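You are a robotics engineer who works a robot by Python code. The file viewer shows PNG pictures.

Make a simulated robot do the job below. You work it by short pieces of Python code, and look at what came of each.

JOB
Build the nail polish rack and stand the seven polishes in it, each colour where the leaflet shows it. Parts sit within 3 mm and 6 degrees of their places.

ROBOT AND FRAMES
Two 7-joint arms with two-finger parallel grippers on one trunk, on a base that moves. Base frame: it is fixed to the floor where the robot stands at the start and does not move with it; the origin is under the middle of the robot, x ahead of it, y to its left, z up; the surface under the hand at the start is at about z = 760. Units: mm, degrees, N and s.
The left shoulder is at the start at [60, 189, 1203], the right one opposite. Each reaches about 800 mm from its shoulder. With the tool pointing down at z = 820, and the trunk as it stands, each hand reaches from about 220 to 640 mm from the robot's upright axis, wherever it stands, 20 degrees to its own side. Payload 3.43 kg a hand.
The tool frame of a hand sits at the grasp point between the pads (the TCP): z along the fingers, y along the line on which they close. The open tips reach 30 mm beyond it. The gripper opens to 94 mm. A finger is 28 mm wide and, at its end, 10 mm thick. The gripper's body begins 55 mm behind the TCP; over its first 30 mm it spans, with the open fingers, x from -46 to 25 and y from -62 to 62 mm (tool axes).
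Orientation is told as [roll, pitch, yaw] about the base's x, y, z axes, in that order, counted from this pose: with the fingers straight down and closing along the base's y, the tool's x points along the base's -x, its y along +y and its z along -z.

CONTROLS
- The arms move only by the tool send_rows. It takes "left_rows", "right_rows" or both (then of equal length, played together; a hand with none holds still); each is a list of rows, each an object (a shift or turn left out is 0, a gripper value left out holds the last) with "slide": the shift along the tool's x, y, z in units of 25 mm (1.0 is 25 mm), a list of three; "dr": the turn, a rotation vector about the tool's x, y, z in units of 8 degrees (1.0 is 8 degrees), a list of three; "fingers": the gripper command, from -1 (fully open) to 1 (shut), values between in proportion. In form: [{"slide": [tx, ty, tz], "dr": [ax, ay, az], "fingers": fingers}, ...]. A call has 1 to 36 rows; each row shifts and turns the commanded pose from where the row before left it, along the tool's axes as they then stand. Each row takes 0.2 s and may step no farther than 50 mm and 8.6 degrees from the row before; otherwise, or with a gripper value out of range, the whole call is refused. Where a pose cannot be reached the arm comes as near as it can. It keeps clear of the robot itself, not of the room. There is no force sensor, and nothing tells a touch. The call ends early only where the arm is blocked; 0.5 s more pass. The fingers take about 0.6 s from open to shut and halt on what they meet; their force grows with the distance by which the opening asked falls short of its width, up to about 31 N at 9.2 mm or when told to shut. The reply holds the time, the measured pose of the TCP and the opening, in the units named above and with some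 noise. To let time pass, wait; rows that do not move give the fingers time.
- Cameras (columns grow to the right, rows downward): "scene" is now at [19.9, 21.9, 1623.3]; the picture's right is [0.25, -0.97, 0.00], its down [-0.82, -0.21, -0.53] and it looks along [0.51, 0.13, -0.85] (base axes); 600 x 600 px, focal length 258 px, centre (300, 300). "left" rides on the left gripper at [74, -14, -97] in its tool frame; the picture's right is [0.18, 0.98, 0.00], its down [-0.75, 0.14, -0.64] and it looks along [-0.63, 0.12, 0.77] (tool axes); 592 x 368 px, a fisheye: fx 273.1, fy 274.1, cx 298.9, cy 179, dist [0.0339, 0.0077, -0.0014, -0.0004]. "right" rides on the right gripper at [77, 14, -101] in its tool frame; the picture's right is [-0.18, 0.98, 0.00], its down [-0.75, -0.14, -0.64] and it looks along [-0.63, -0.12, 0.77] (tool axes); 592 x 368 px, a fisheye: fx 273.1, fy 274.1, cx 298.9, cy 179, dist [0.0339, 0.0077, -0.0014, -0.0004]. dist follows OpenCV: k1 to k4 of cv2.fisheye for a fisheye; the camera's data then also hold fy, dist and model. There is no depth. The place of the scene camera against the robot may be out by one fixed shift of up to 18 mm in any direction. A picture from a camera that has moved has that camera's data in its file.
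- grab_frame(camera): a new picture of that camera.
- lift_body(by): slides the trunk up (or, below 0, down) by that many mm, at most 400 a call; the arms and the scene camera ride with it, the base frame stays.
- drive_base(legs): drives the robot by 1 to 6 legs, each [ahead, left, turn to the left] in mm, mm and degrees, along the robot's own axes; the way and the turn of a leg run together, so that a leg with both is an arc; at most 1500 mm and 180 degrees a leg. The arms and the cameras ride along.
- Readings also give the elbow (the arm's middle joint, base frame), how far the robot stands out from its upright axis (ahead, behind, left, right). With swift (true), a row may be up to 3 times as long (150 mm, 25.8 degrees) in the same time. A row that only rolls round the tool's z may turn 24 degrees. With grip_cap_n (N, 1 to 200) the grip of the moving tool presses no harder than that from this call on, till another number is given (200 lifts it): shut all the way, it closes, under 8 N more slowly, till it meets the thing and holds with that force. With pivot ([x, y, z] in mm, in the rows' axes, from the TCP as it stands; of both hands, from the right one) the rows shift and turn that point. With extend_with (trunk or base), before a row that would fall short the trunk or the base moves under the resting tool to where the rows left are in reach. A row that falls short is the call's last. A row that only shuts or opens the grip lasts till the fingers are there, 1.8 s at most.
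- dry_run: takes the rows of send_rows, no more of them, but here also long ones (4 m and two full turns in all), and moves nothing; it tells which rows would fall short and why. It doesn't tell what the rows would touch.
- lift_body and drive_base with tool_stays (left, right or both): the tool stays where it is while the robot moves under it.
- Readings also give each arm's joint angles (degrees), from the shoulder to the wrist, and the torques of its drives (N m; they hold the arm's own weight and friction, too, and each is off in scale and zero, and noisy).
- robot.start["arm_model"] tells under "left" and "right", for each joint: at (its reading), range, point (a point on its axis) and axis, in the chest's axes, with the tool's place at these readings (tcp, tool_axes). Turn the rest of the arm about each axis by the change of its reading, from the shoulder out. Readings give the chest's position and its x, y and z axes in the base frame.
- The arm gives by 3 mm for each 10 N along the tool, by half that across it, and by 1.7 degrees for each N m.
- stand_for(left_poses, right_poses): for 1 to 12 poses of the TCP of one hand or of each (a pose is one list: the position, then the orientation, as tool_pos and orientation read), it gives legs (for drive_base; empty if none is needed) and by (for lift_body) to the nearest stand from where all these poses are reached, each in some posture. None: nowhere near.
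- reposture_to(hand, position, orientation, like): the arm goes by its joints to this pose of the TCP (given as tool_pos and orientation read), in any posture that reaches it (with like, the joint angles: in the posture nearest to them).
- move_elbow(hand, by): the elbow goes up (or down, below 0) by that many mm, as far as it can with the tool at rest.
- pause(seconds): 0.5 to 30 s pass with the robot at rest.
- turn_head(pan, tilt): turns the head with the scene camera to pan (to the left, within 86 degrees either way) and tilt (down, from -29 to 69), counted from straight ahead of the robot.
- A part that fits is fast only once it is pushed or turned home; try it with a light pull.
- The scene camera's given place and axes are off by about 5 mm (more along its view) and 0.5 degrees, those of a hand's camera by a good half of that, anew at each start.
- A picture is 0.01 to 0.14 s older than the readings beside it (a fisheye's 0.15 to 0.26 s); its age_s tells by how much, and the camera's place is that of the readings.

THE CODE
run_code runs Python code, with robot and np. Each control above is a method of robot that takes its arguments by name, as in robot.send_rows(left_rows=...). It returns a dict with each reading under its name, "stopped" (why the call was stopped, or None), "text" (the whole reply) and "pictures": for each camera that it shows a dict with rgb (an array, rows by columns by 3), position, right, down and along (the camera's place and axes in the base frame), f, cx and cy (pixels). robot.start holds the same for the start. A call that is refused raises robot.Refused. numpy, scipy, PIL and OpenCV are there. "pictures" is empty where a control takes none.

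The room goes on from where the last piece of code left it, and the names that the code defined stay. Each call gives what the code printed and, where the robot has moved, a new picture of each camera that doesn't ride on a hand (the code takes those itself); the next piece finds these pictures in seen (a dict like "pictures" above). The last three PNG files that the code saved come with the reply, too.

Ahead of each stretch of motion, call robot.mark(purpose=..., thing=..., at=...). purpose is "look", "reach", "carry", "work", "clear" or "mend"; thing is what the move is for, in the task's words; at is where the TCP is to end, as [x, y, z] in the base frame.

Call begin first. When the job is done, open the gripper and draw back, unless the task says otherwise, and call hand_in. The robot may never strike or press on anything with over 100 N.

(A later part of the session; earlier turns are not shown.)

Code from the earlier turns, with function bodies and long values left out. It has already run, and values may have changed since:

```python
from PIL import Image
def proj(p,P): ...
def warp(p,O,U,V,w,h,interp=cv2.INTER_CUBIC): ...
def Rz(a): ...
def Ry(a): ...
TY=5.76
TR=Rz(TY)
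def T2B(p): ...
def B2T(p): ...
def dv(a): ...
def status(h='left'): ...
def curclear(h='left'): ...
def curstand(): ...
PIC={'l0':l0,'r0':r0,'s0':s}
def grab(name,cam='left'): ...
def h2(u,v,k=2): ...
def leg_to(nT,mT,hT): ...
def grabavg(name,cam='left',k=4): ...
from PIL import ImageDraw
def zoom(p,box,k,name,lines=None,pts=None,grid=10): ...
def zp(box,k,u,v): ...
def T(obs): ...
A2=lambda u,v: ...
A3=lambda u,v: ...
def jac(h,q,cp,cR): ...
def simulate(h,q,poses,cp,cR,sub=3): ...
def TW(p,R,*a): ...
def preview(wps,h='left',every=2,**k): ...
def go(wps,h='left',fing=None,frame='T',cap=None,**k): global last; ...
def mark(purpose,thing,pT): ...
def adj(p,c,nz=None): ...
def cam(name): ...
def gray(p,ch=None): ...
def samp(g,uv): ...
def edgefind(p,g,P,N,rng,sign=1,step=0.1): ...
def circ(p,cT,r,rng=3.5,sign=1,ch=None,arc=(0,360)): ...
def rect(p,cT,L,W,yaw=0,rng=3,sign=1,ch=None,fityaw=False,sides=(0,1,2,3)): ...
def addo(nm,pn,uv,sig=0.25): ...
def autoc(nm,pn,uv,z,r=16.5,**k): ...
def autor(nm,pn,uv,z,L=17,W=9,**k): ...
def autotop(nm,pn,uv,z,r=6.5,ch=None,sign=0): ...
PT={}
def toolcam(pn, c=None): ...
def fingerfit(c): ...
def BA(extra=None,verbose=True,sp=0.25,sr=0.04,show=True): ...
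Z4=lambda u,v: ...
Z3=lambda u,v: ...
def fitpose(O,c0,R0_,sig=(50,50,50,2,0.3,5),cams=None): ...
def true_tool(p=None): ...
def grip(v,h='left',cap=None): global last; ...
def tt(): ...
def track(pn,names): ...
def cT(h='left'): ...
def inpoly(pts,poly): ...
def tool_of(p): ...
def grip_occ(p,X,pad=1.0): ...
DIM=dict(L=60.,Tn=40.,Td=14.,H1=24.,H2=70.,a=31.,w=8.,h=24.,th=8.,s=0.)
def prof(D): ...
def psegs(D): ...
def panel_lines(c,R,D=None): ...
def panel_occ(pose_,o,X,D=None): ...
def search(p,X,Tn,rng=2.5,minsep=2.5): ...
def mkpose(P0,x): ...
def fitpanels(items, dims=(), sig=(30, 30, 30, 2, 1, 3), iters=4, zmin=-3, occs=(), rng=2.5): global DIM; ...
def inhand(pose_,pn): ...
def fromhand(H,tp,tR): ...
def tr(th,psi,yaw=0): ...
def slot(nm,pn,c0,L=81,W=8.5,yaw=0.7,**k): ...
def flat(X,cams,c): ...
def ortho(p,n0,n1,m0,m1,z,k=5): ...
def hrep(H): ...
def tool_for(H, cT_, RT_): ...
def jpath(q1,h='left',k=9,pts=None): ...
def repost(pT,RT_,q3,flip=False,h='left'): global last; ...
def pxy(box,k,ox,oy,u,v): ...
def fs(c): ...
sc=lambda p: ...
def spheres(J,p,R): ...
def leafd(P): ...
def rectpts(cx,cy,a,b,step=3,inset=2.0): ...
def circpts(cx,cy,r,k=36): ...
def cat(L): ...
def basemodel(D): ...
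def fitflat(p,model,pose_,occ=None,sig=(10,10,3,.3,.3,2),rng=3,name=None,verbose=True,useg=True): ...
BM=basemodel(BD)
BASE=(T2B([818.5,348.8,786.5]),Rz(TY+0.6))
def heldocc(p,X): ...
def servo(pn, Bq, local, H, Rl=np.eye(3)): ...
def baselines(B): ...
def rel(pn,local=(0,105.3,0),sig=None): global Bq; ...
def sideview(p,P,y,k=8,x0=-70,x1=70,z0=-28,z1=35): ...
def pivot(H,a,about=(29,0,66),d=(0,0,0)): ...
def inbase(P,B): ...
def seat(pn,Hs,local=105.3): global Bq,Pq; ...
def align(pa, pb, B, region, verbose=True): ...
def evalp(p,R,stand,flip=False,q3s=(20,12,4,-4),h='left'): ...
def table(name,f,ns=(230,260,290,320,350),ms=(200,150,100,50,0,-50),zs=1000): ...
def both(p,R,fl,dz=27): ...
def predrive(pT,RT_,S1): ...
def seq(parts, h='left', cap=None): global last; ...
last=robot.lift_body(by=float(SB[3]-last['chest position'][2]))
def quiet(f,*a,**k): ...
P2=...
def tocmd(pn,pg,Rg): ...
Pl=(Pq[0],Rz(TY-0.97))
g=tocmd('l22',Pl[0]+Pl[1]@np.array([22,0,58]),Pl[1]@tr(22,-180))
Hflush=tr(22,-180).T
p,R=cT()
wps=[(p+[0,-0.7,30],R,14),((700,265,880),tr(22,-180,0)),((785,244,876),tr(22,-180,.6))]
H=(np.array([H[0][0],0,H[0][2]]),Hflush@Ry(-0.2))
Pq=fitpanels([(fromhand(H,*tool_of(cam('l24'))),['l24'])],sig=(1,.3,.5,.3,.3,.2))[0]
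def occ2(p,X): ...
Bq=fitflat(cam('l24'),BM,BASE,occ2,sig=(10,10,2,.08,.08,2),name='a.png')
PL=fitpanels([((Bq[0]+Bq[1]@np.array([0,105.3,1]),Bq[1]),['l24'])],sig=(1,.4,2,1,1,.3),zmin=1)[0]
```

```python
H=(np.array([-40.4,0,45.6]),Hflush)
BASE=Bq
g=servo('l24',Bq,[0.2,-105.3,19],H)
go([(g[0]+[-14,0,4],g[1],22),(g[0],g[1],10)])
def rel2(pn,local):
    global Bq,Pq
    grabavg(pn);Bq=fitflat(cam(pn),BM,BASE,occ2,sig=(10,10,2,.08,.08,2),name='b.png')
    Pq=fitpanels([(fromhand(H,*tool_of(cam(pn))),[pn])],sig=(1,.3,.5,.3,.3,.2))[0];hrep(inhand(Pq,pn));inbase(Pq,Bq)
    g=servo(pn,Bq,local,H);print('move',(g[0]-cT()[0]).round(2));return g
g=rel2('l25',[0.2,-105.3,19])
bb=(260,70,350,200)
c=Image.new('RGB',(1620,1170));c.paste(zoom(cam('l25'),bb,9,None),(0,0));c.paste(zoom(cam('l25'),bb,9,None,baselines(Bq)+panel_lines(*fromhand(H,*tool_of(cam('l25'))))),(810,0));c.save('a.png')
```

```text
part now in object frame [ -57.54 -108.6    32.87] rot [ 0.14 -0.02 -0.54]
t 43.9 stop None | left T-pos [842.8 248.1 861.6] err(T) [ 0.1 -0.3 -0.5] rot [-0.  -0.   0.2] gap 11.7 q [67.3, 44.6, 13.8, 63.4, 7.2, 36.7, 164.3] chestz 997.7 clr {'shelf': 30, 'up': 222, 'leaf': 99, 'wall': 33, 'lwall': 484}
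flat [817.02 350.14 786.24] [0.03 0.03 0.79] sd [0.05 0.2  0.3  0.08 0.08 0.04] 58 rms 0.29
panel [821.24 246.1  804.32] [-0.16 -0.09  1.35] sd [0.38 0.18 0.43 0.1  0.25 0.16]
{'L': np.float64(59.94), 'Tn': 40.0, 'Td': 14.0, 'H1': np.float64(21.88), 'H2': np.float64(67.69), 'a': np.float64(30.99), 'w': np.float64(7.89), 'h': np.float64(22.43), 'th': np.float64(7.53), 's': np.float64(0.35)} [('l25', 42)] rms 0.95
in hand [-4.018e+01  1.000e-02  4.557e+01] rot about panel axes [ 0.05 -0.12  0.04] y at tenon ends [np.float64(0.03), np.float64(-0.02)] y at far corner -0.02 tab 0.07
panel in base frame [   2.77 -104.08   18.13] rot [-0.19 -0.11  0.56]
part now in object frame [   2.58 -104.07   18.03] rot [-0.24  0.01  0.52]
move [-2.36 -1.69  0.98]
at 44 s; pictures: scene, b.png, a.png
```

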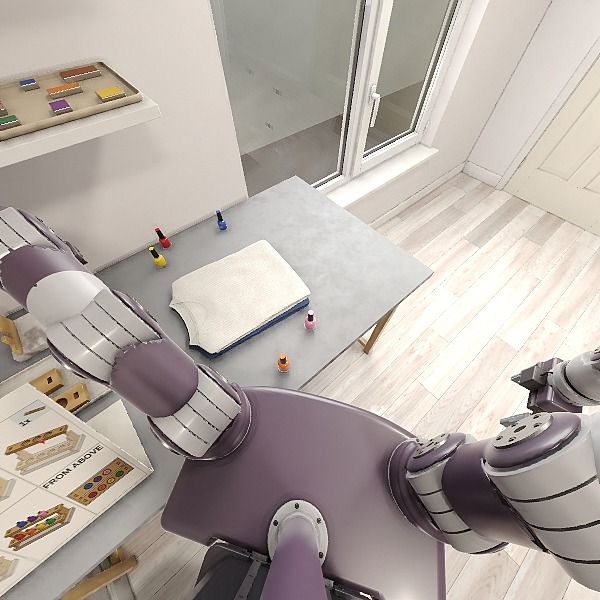

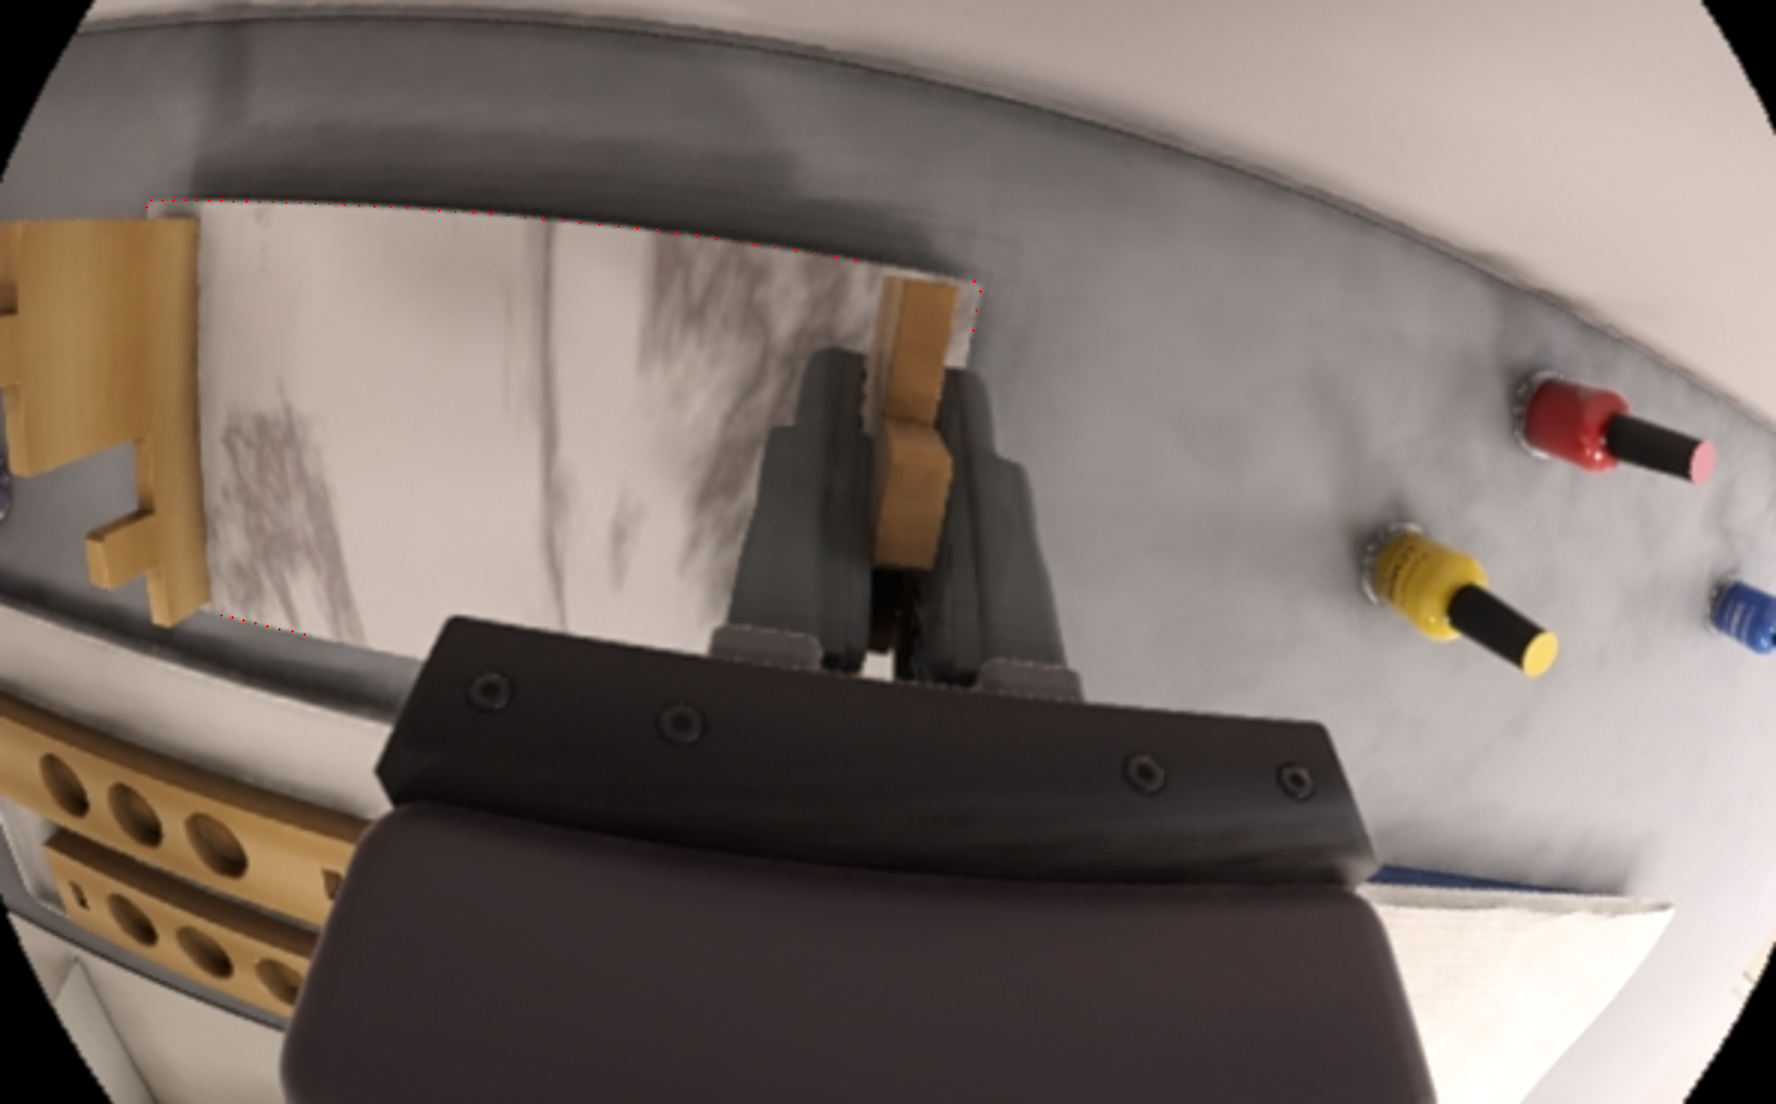

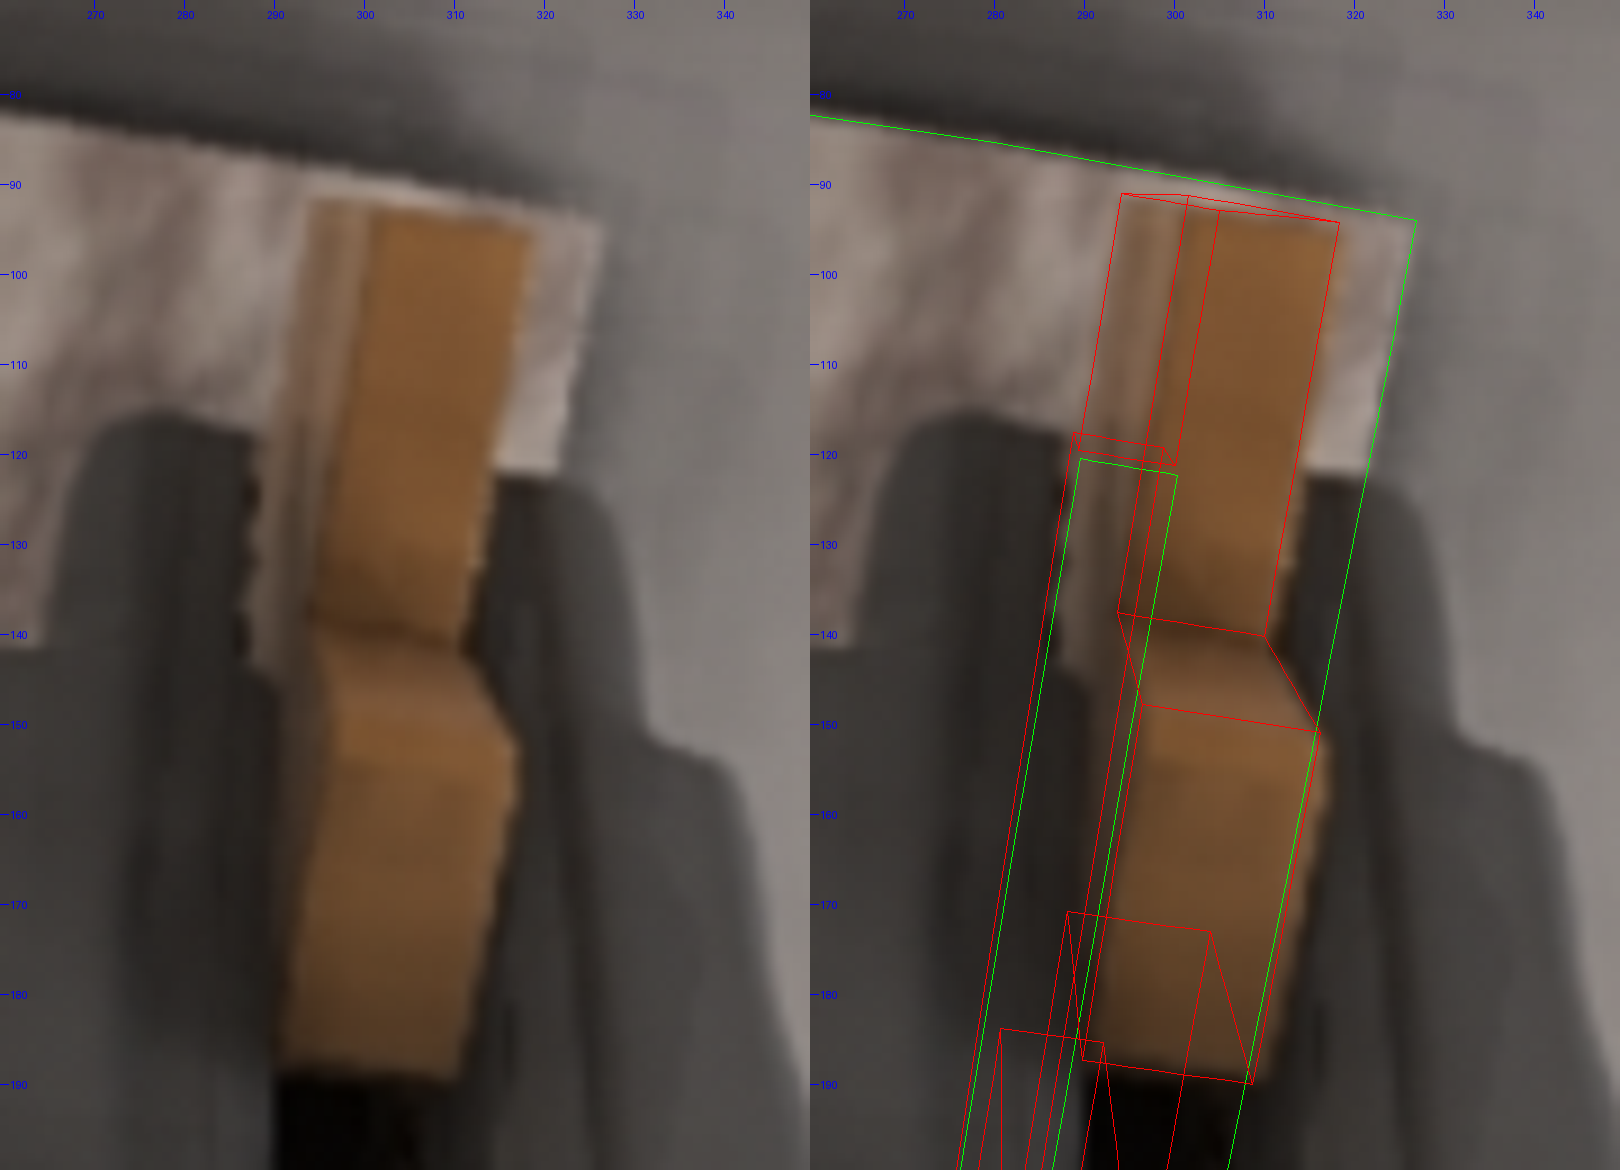

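```python
H=(np.array([-40.6,0,45.6]),Hflush)
g=servo('l25',Bq,[0.2,-105.3,16],H)
go([g],v=1.2,ease=False)
g=rel2('l26',[0.2,-105.3,16])
```

```text
part now in object frame [   2.39 -104.07   17.95] rot [-0.24  0.01  0.52]
t 44.7 stop None | left T-pos [840.6 246.  860.1] err(T) [ 0.1 -0.7 -0.1] rot [-0.4  0.   0.2] gap 11.7 q [67.2, 43.8, 14.4, 64.5, 7.5, 36.0, 163.5] chestz 997.7 clr {'shelf': 30, 'up': 221, 'leaf': 101, 'wall': 36, 'lwall': 486}
flat [816.22 350.09 786.02] [0.03 0.01 0.71] sd [0.04 0.18 0.3  0.08 0.08 0.04] 63 rms 0.25
panel [817.3  244.38 802.62] [-0.14  0.04  0.75] sd [0.31 0.18 0.39 0.1  0.23 0.16]
{'L': np.float64(59.94), 'Tn': 40.0, 'Td': 14.0, 'H1': np.float64(21.88), 'H2': np.float64(67.69), 'a': np.float64(30.99), 'w': np.float64(7.89), 'h': np.float64(22.43), 'th': np.float64(7.53), 's': np.float64(0.35)} [('l26', 43)] rms 0.91
in hand [-40.75   0.08  45.83] rot about panel axes [0.08 0.07 0.03] y at tenon ends [np.float64(0.08), np.float64(0.04)] y at far corner 0.05 tab 0.19
panel in base frame [  -0.23 -105.71   16.65] rot [-0.17  0.04  0.04]
part now in object frame [  -0.17 -105.63   16.92] rot [-0.25 -0.04  0.02]
move [ 0.41  0.07 -0.93]
at 45 s; pictures: scene, b.png
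```

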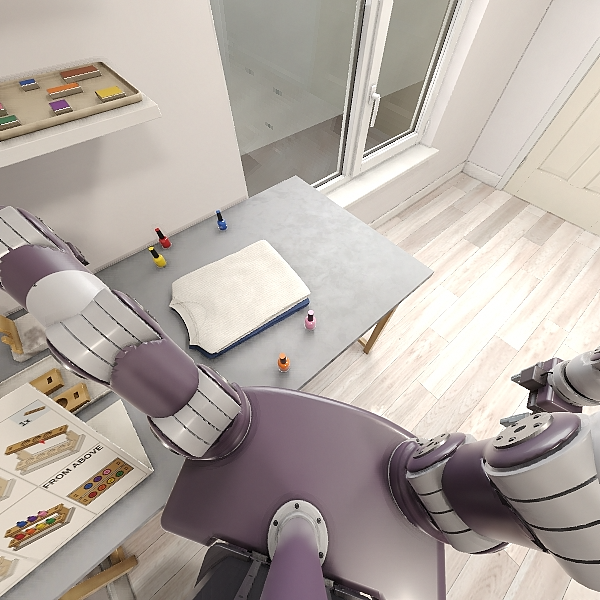

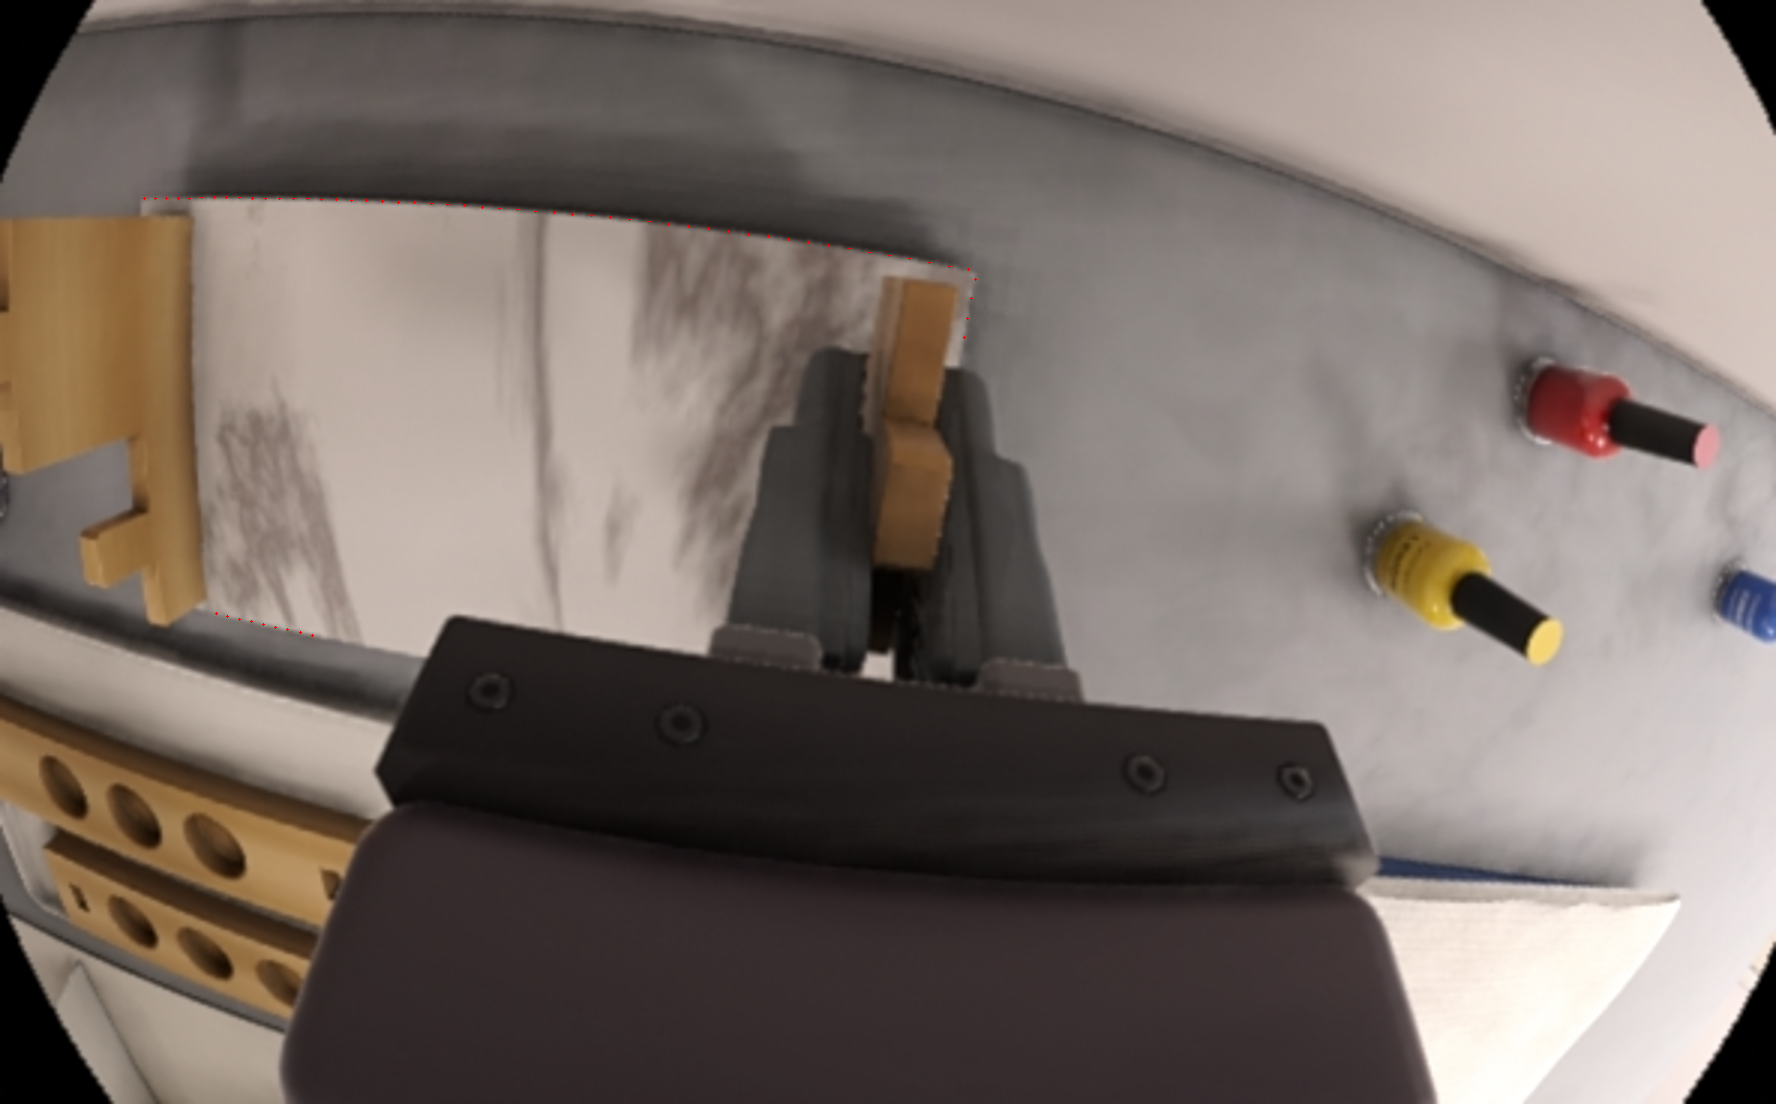

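```python
p,R=cT();print(last['left_joint torques'])
go([(p+[0.5,0.35,-2],R,1.5),(p+[0.5,0.35,-9],R,2.4)],ease=False);print(last['left_joint torques'])
g=rel2('l27',[0.2,-105.3,0])
```

```text
[0.87, -17.7, -13.83, -6.28, 0.09, -0.31, 0.16]
t 46.2 stop None | left T-pos [840.8 246.8 850.5] err(T) [-0.2 -0.3 -0.7] rot [0.  0.3 0.3] gap 11.7 q [67.1, 44.7, 14.7, 64.1, 6.9, 35.2, 164.0] chestz 998.6 clr {'shelf': 32, 'up': 224, 'leaf': 100, 'wall': 35, 'lwall': 486}
[1.1, -17.56, -12.35, -5.09, 0.05, -0.04, 0.1]
flat [817.81 349.43 786.26] [0.03 0.02 0.71] sd [0.04 0.19 0.27 0.08 0.08 0.04] 65 rms 0.38
panel [818.87 243.57 793.74] [0.2  0.11 0.86] sd [0.31 0.23 0.39 0.15 0.23 0.16]
{'L': np.float64(59.94), 'Tn': 40.0, 'Td': 14.0, 'H1': np.float64(21.88), 'H2': np.float64(67.69), 'a': np.float64(30.99), 'w': np.float64(7.89), 'h': np.float64(22.43), 'th': np.float64(7.53), 's': np.float64(0.35)} [('l27', 43)] rms 0.93
in hand [-40.4    0.09  45.33] rot about panel axes [ 0.11 -0.09  0.09] y at tenon ends [np.float64(0.12), np.float64(-0.01)] y at far corner -0.01 tab 0.21
panel in base frame [  -0.25 -105.86    7.53] rot [0.18 0.09 0.16]
part now in object frame [  -0.34 -105.77    7.21] rot [0.07 0.18 0.07]
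move [ 0.35  0.53 -7.15]
at 46 s; pictures: scene, b.png
```

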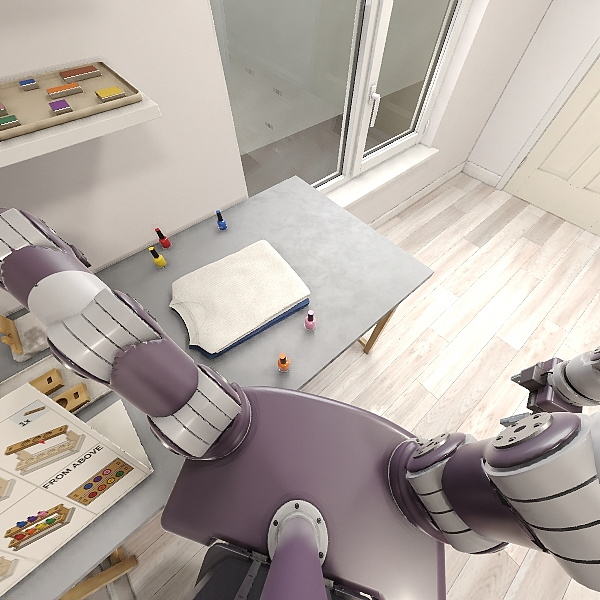

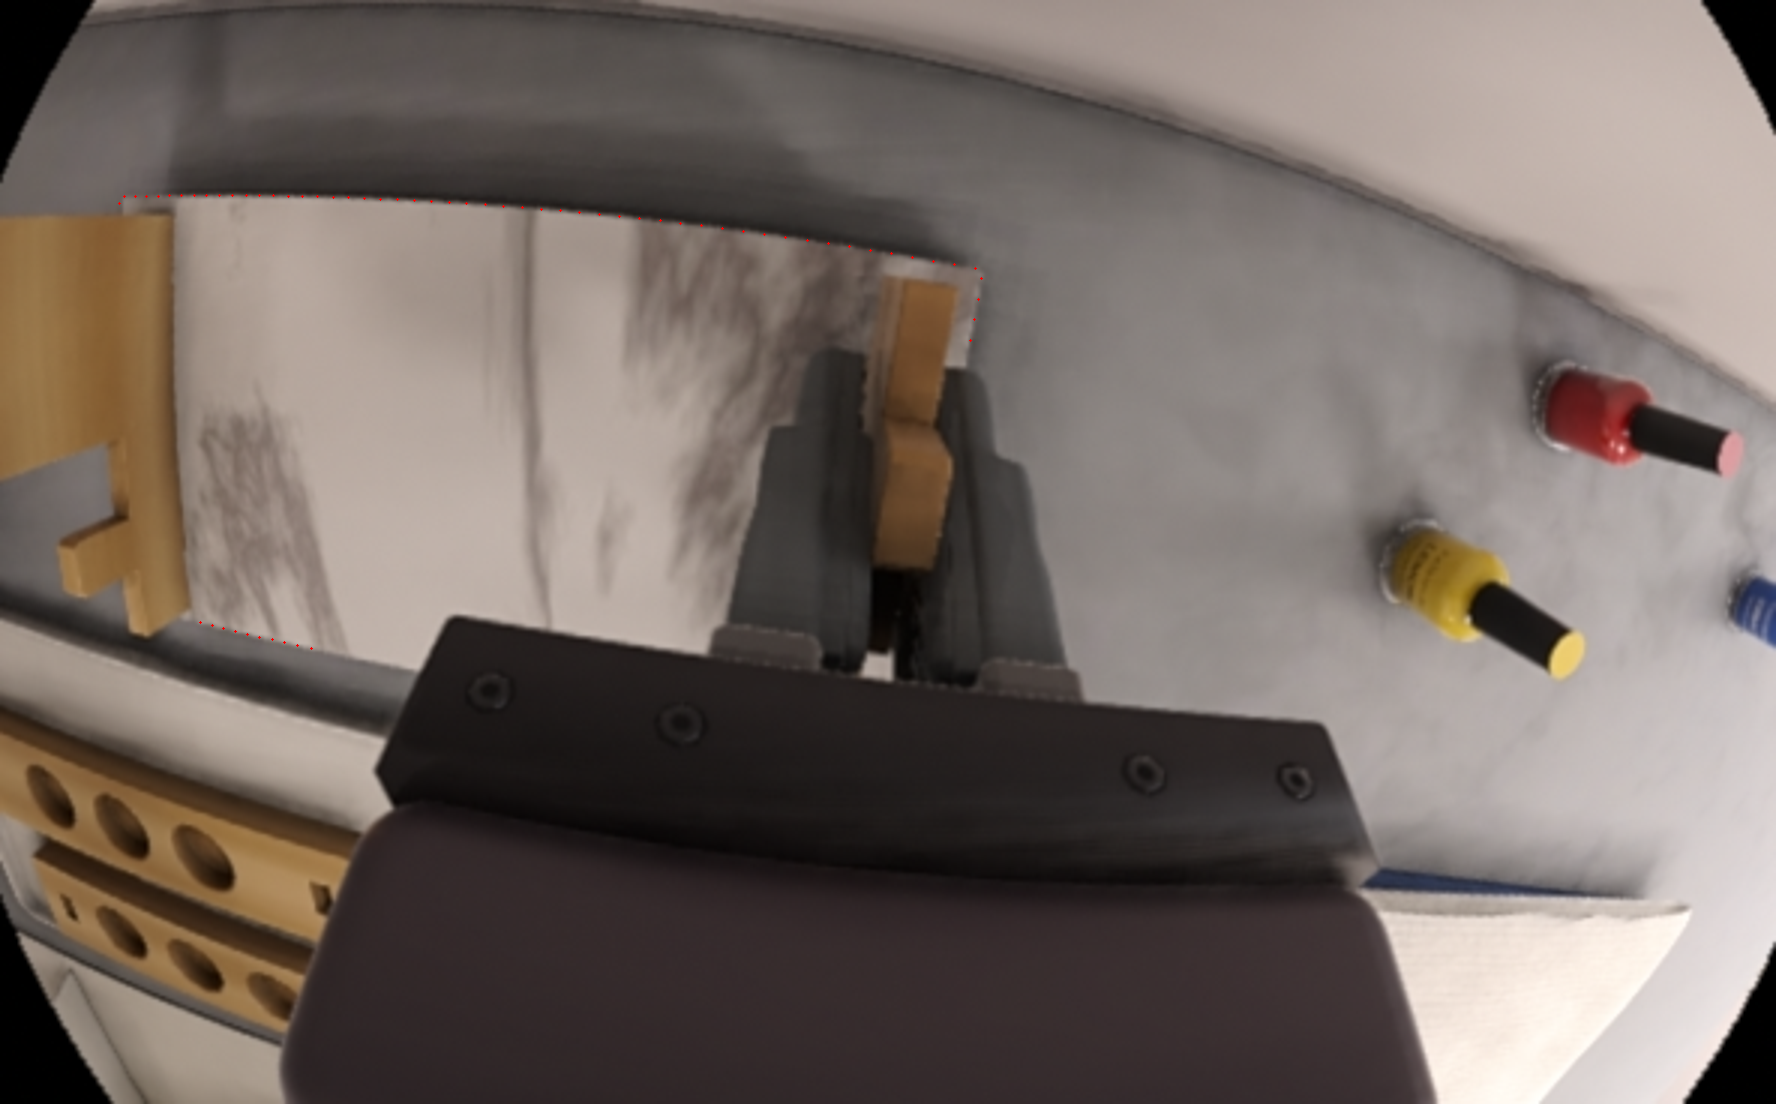

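```python
p,R=cT()
mark('work','side panel',[841,246,843])
go([(p+[-0.3,0.2,-15],R,4)],ease=False);print(last['left_joint torques'])
g=rel2('l28',[0.2,-105.3,0])
```

```text
t 47.1 stop None | left T-pos [840.8 247.5 842.9] err(T) [0.1 0.2 6.7] rot [0.  0.3 0.2] gap 11.7 q [67.1, 45.7, 15.0, 63.8, 7.1, 34.3, 163.7] chestz 998.9 clr {'shelf': 36, 'up': 228, 'leaf': 98, 'wall': 36, 'lwall': 487}
[2.15, -11.85, -5.74, -1.87, -0.44, 0.68, 0.06]
flat [817.9  349.51 785.25] [0.03 0.03 0.81] sd [0.04 0.18 0.24 0.08 0.08 0.04] 66 rms 0.33
panel [818.91 244.02 784.38] [0.17 0.16 0.88] sd [0.31 0.18 0.39 0.1  0.23 0.16]
{'L': np.float64(59.94), 'Tn': 40.0, 'Td': 14.0, 'H1': np.float64(21.88), 'H2': np.float64(67.69), 'a': np.float64(30.99), 'w': np.float64(7.89), 'h': np.float64(22.43), 'th': np.float64(7.53), 's': np.float64(0.35)} [('l28', 44)] rms 0.79
in hand [-40.74   0.09  45.79] rot about panel axes [0.05 0.06 0.03] y at tenon ends [np.float64(0.1), np.float64(0.05)] y at far corner 0.05 tab 0.14
panel in base frame [  -0.47 -105.5    -0.83] rot [0.15 0.13 0.07]
part now in object frame [  -0.41 -105.41   -0.6 ] rot [0.1  0.07 0.03]
move [0.54 0.2  0.62]
at 47 s; pictures: scene, b.png
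```

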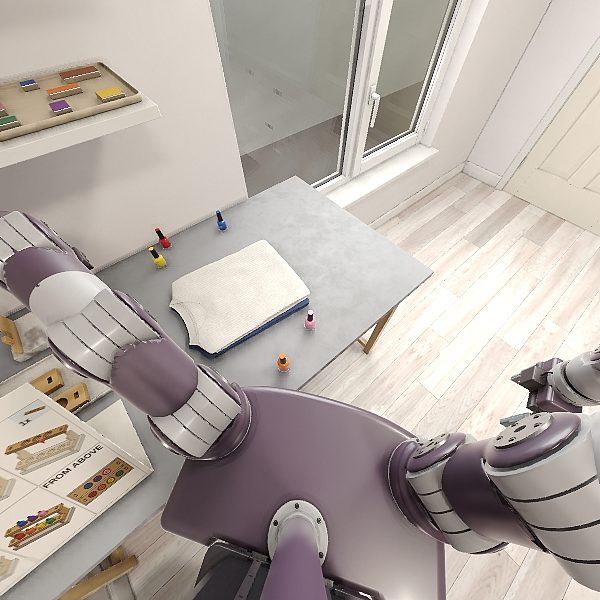

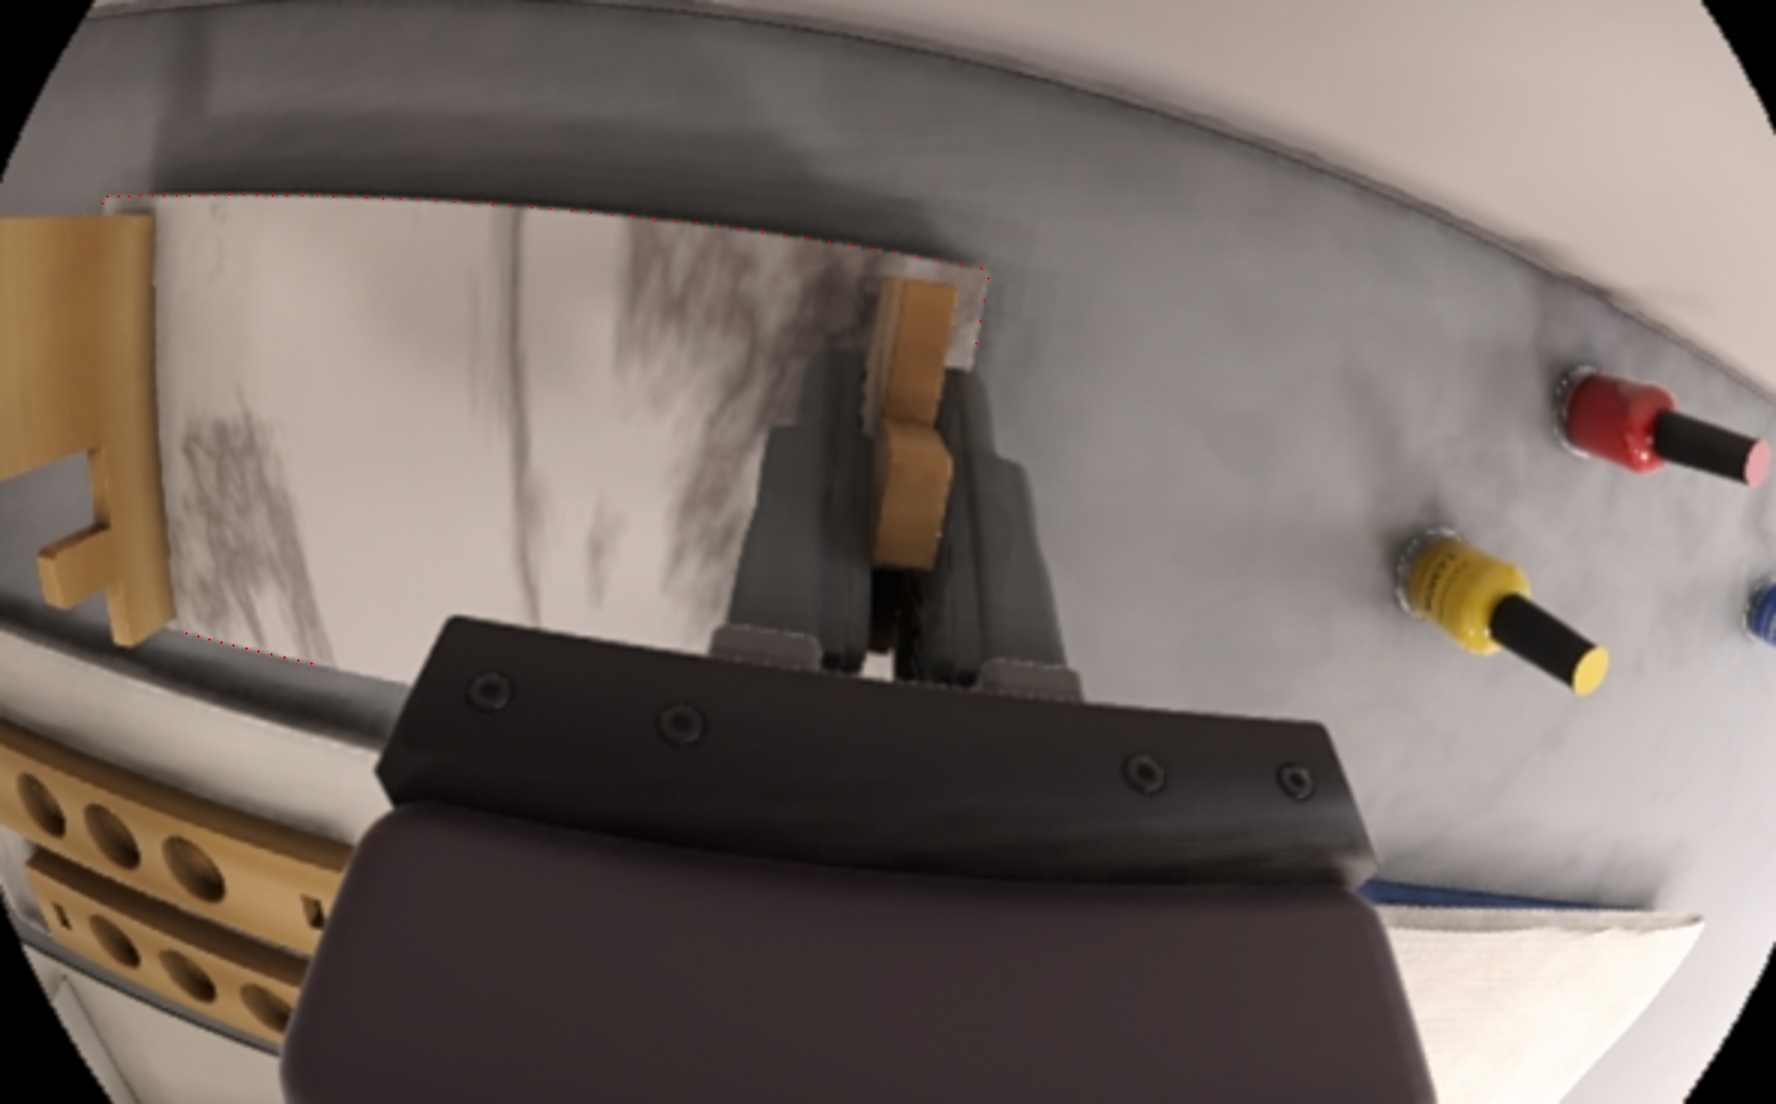

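```python
BASE=(T2B([817.5,349.6,786.0]),Rz(TY+0.72))
HOLES=dict(lo=[-69,-23,23,69],up=[-46,0,46])
def boardmodel(k,a=26,b=120.3,outline=True):
    L=[rectpts(0,y,8.35,4.4,2,1.8) for y in(-105.3,105.3)]+[circpts(0,y,16.1) for y in HOLES[k]]
    if outline: L.append(rectpts(0,0,a,b,4))
    return cat(L)
BRD={}
for k in('lo','up'):
    c=(PT[k+'sL']+PT[k+'sR'])/2;d=PT[k+'sL']-PT[k+'sR'];BRD[k]=(c,Rz(np.degrees(np.arctan2(-d[0],d[1]))));print(k,B2T(c).round(1),np.degrees(np.arctan2(-d[0],d[1]))-TY)
    for pn in('l21','l22','l7'):
        q=fitflat(cam(pn),boardmodel(k,outline=False),BRD[k],sig=(3,3,1,.08,.08,1),verbose=False)
        c_,L,W,y=rect(cam(pn),B2T(q[0]),52,240.6,yaw=np.degrees(np.arctan2(q[1][1,0],q[1][0,0]))-TY,sign=0,ch=(1,0,-1),rng=2.5);print('  ',pn,B2T(q[0]).round(1),(c_-B2T(q[0])).round(2),round(L,1),round(W,1))
c=Image.new('RGB',(1600,1500))
for i,pn in enumerate(('l21','l7','l22')): c.paste(Image.fromarray(ortho(cam(pn),505,630,340,660,773,4)),(0,500*i))
d=ImageDraw.Draw(c)
for i in range(3):
    for nn_ in range(510,630,10): d.text((1285,500*i+(630-nn_)*4-5),str(nn_),fill=(255,255,255))
c.save('a.png')
```

```text
lo [562.5 486.2 780.7] -2.6758351602405144
   l21 [562.6 485.9 780.6] [-0.08  0.4   0.  ] 52.8 244.8
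   l22 [562.5 485.6 780.8] [-0.06 -1.2   0.  ] 52.8 248.0
   l7 [562.5 485.8 780.5] [-0.04 -0.9   0.  ] 52.6 247.2
up [639.9 525.2 780.7] -0.7223729271770472
   l21 [639.7 524.8 780.5] [0.11 0.5  0.  ] 52.2 244.8
   l22 [639.7 525.2 780.1] [0.11 0.55 0.  ] 52.2 245.9
   l7 [639.5 524.2 781.1] [0.06 0.8  0.  ] 51.9 244.0
at 47 s; pictures: a.png
```

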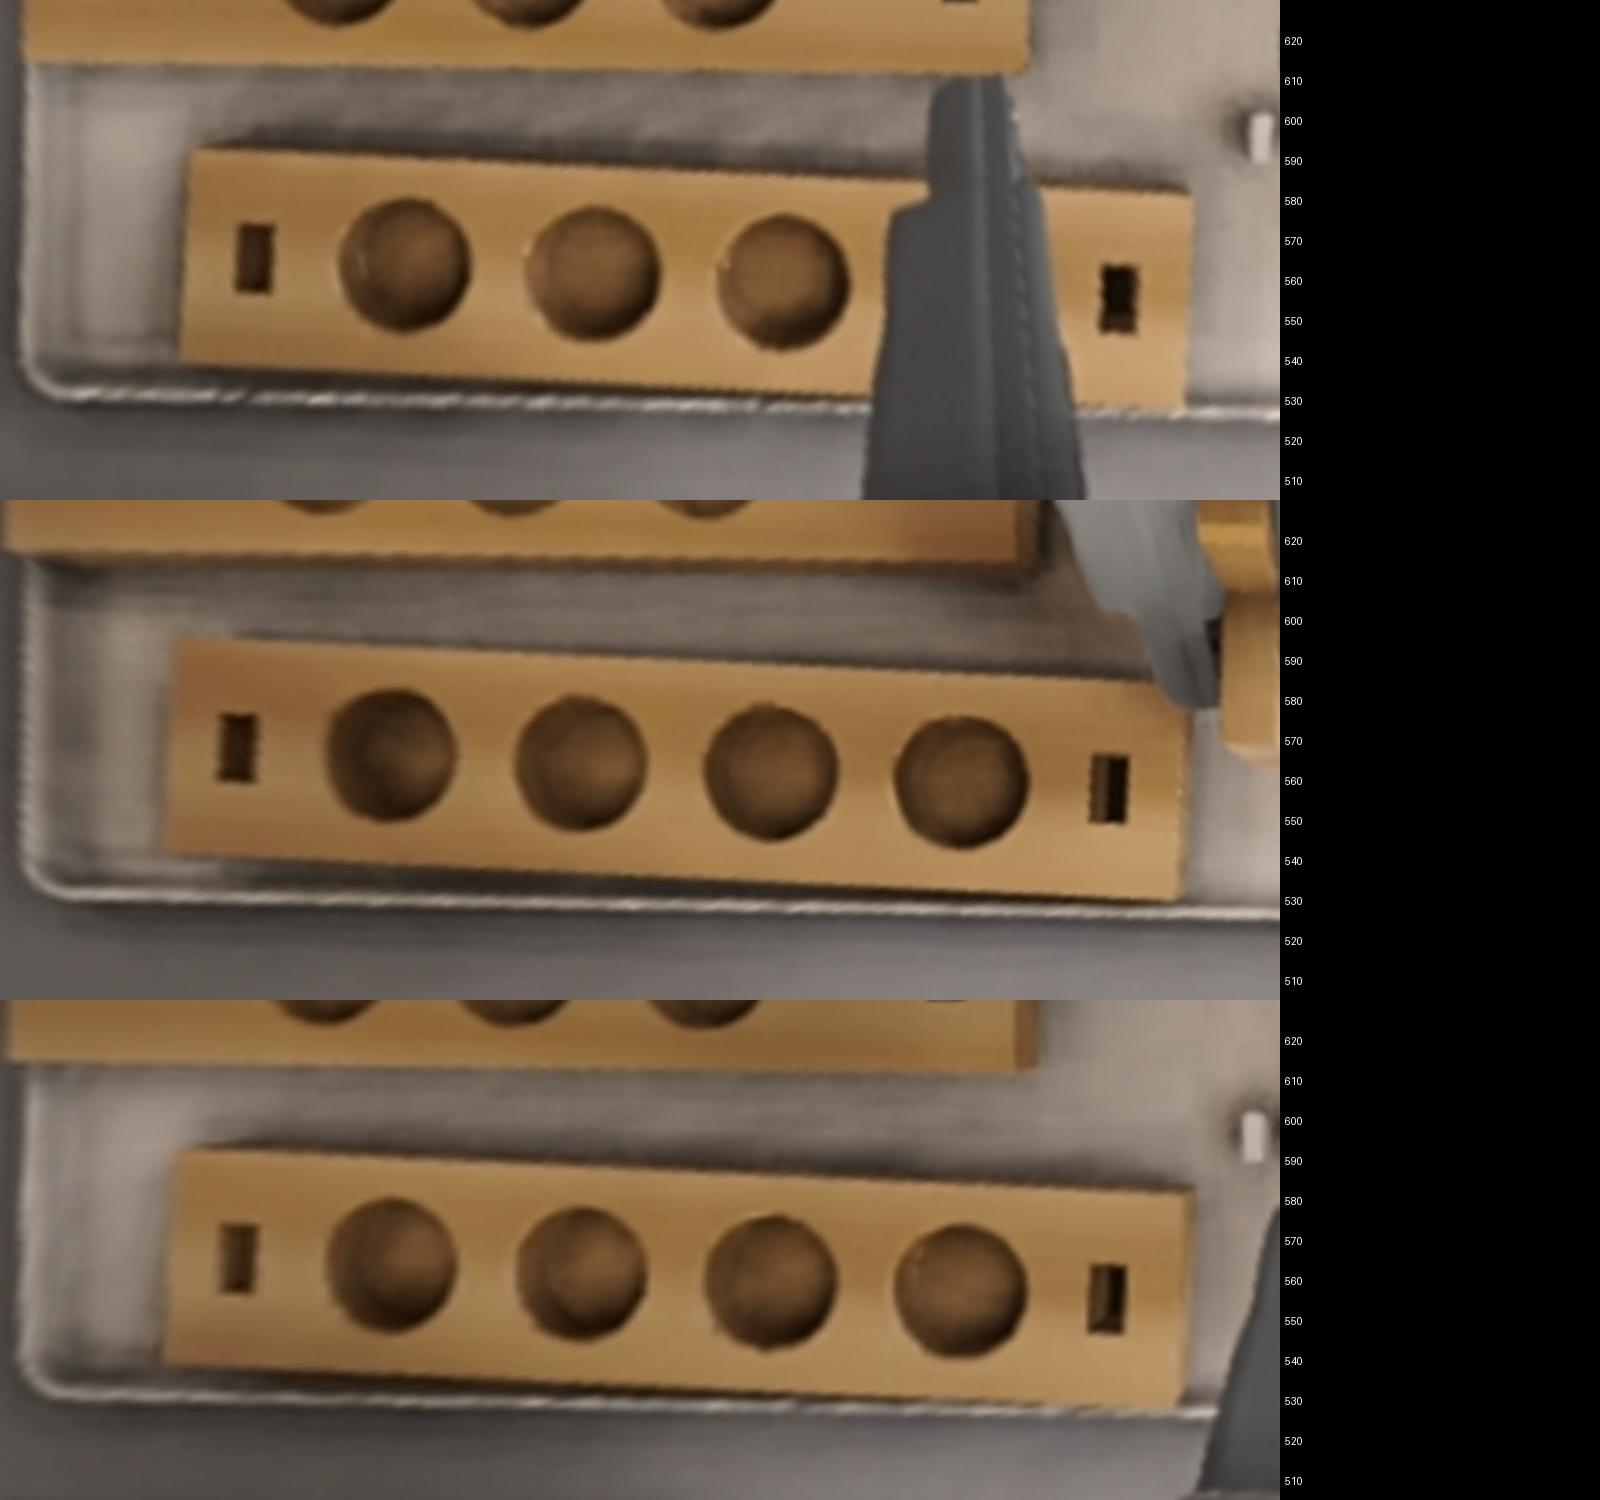

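```python
def ridge(pn,m_,z,n0=520,n1=540):
    p=cam(pn);g=gray(p);ns=np.arange(n0,n1,.1)
    I=np.mean([samp(g,proj(p,np.c_[ns,np.full(len(ns),m_+k),np.full(len(ns),z)]@TR.T)) for k in range(-15,16,3)],0);return ns[I.argmax()]
for m_ in(480,540):
    rows_=[]
    for pn in('l2','l3','l4','l5','l7','l21','l22'):
        p=cam(pn);a=ridge(pn,m_,773,524,534);o=B2T(p['position']);sl=(a-o[0])/(773-o[2]);rows_.append((a,sl));print(m_,pn,round(a,1),round(sl,2),end=' | ')
    A=np.array(rows_);x=np.linalg.lstsq(np.c_[np.ones(len(A)),-A[:,1]],A[:,0],rcond=None)[0];print('\n n',x[0].round(1),'z',(773+x[1]).round(1))
c=Image.new('RGB',(1500,1100))
b=BRD['up']
c.paste(Image.fromarray(warp(cam('l24'),b[0]+b[1]@np.array([26.1,-20,15]),-b[1][:,1]/10,-b[1][:,2]/10,1200,500)),(0,0))
c.paste(Image.fromarray(warp(cam('l3'),b[0]+b[1]@np.array([-26.1,60,15]),-b[1][:,1]/10,-b[1][:,2]/10,1200,500)),(0,550))
d=ImageDraw.Draw(c)
for o in(0,550):
    for z in range(-30,15,5): d.text((1210,o+(15-z)*10-5),str(z),fill=(255,255,255));d.line([(1190,o+(15-z)*10),(1205,o+(15-z)*10)],fill=(255,0,0))
c.save('a.png')
c=Image.new('RGB',(1500,900));c.paste(zoom(PIC['l22'],(195,100,400,240),7,None),(0,0));c.save('b.png')
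```

```text
480 l2 528.2 -0.16 | 480 l3 528.5 -0.25 | 480 l4 528.7 -0.05 | 480 l5 528.5 0.1 | 480 l7 528.7 0.09 | 480 l21 528.7 0.39 | 480 l22 528.6 0.38 | 
 n 528.5 z 772.6
540 l2 529.3 -0.16 | 540 l3 529.4 -0.26 | 540 l4 529.6 -0.05 | 540 l5 529.6 0.1 | 540 l7 529.7 0.09 | 540 l21 529.8 0.38 | 540 l22 529.6 0.38 | 
 n 529.5 z 772.5
at 47 s; pictures: a.png, b.png
```

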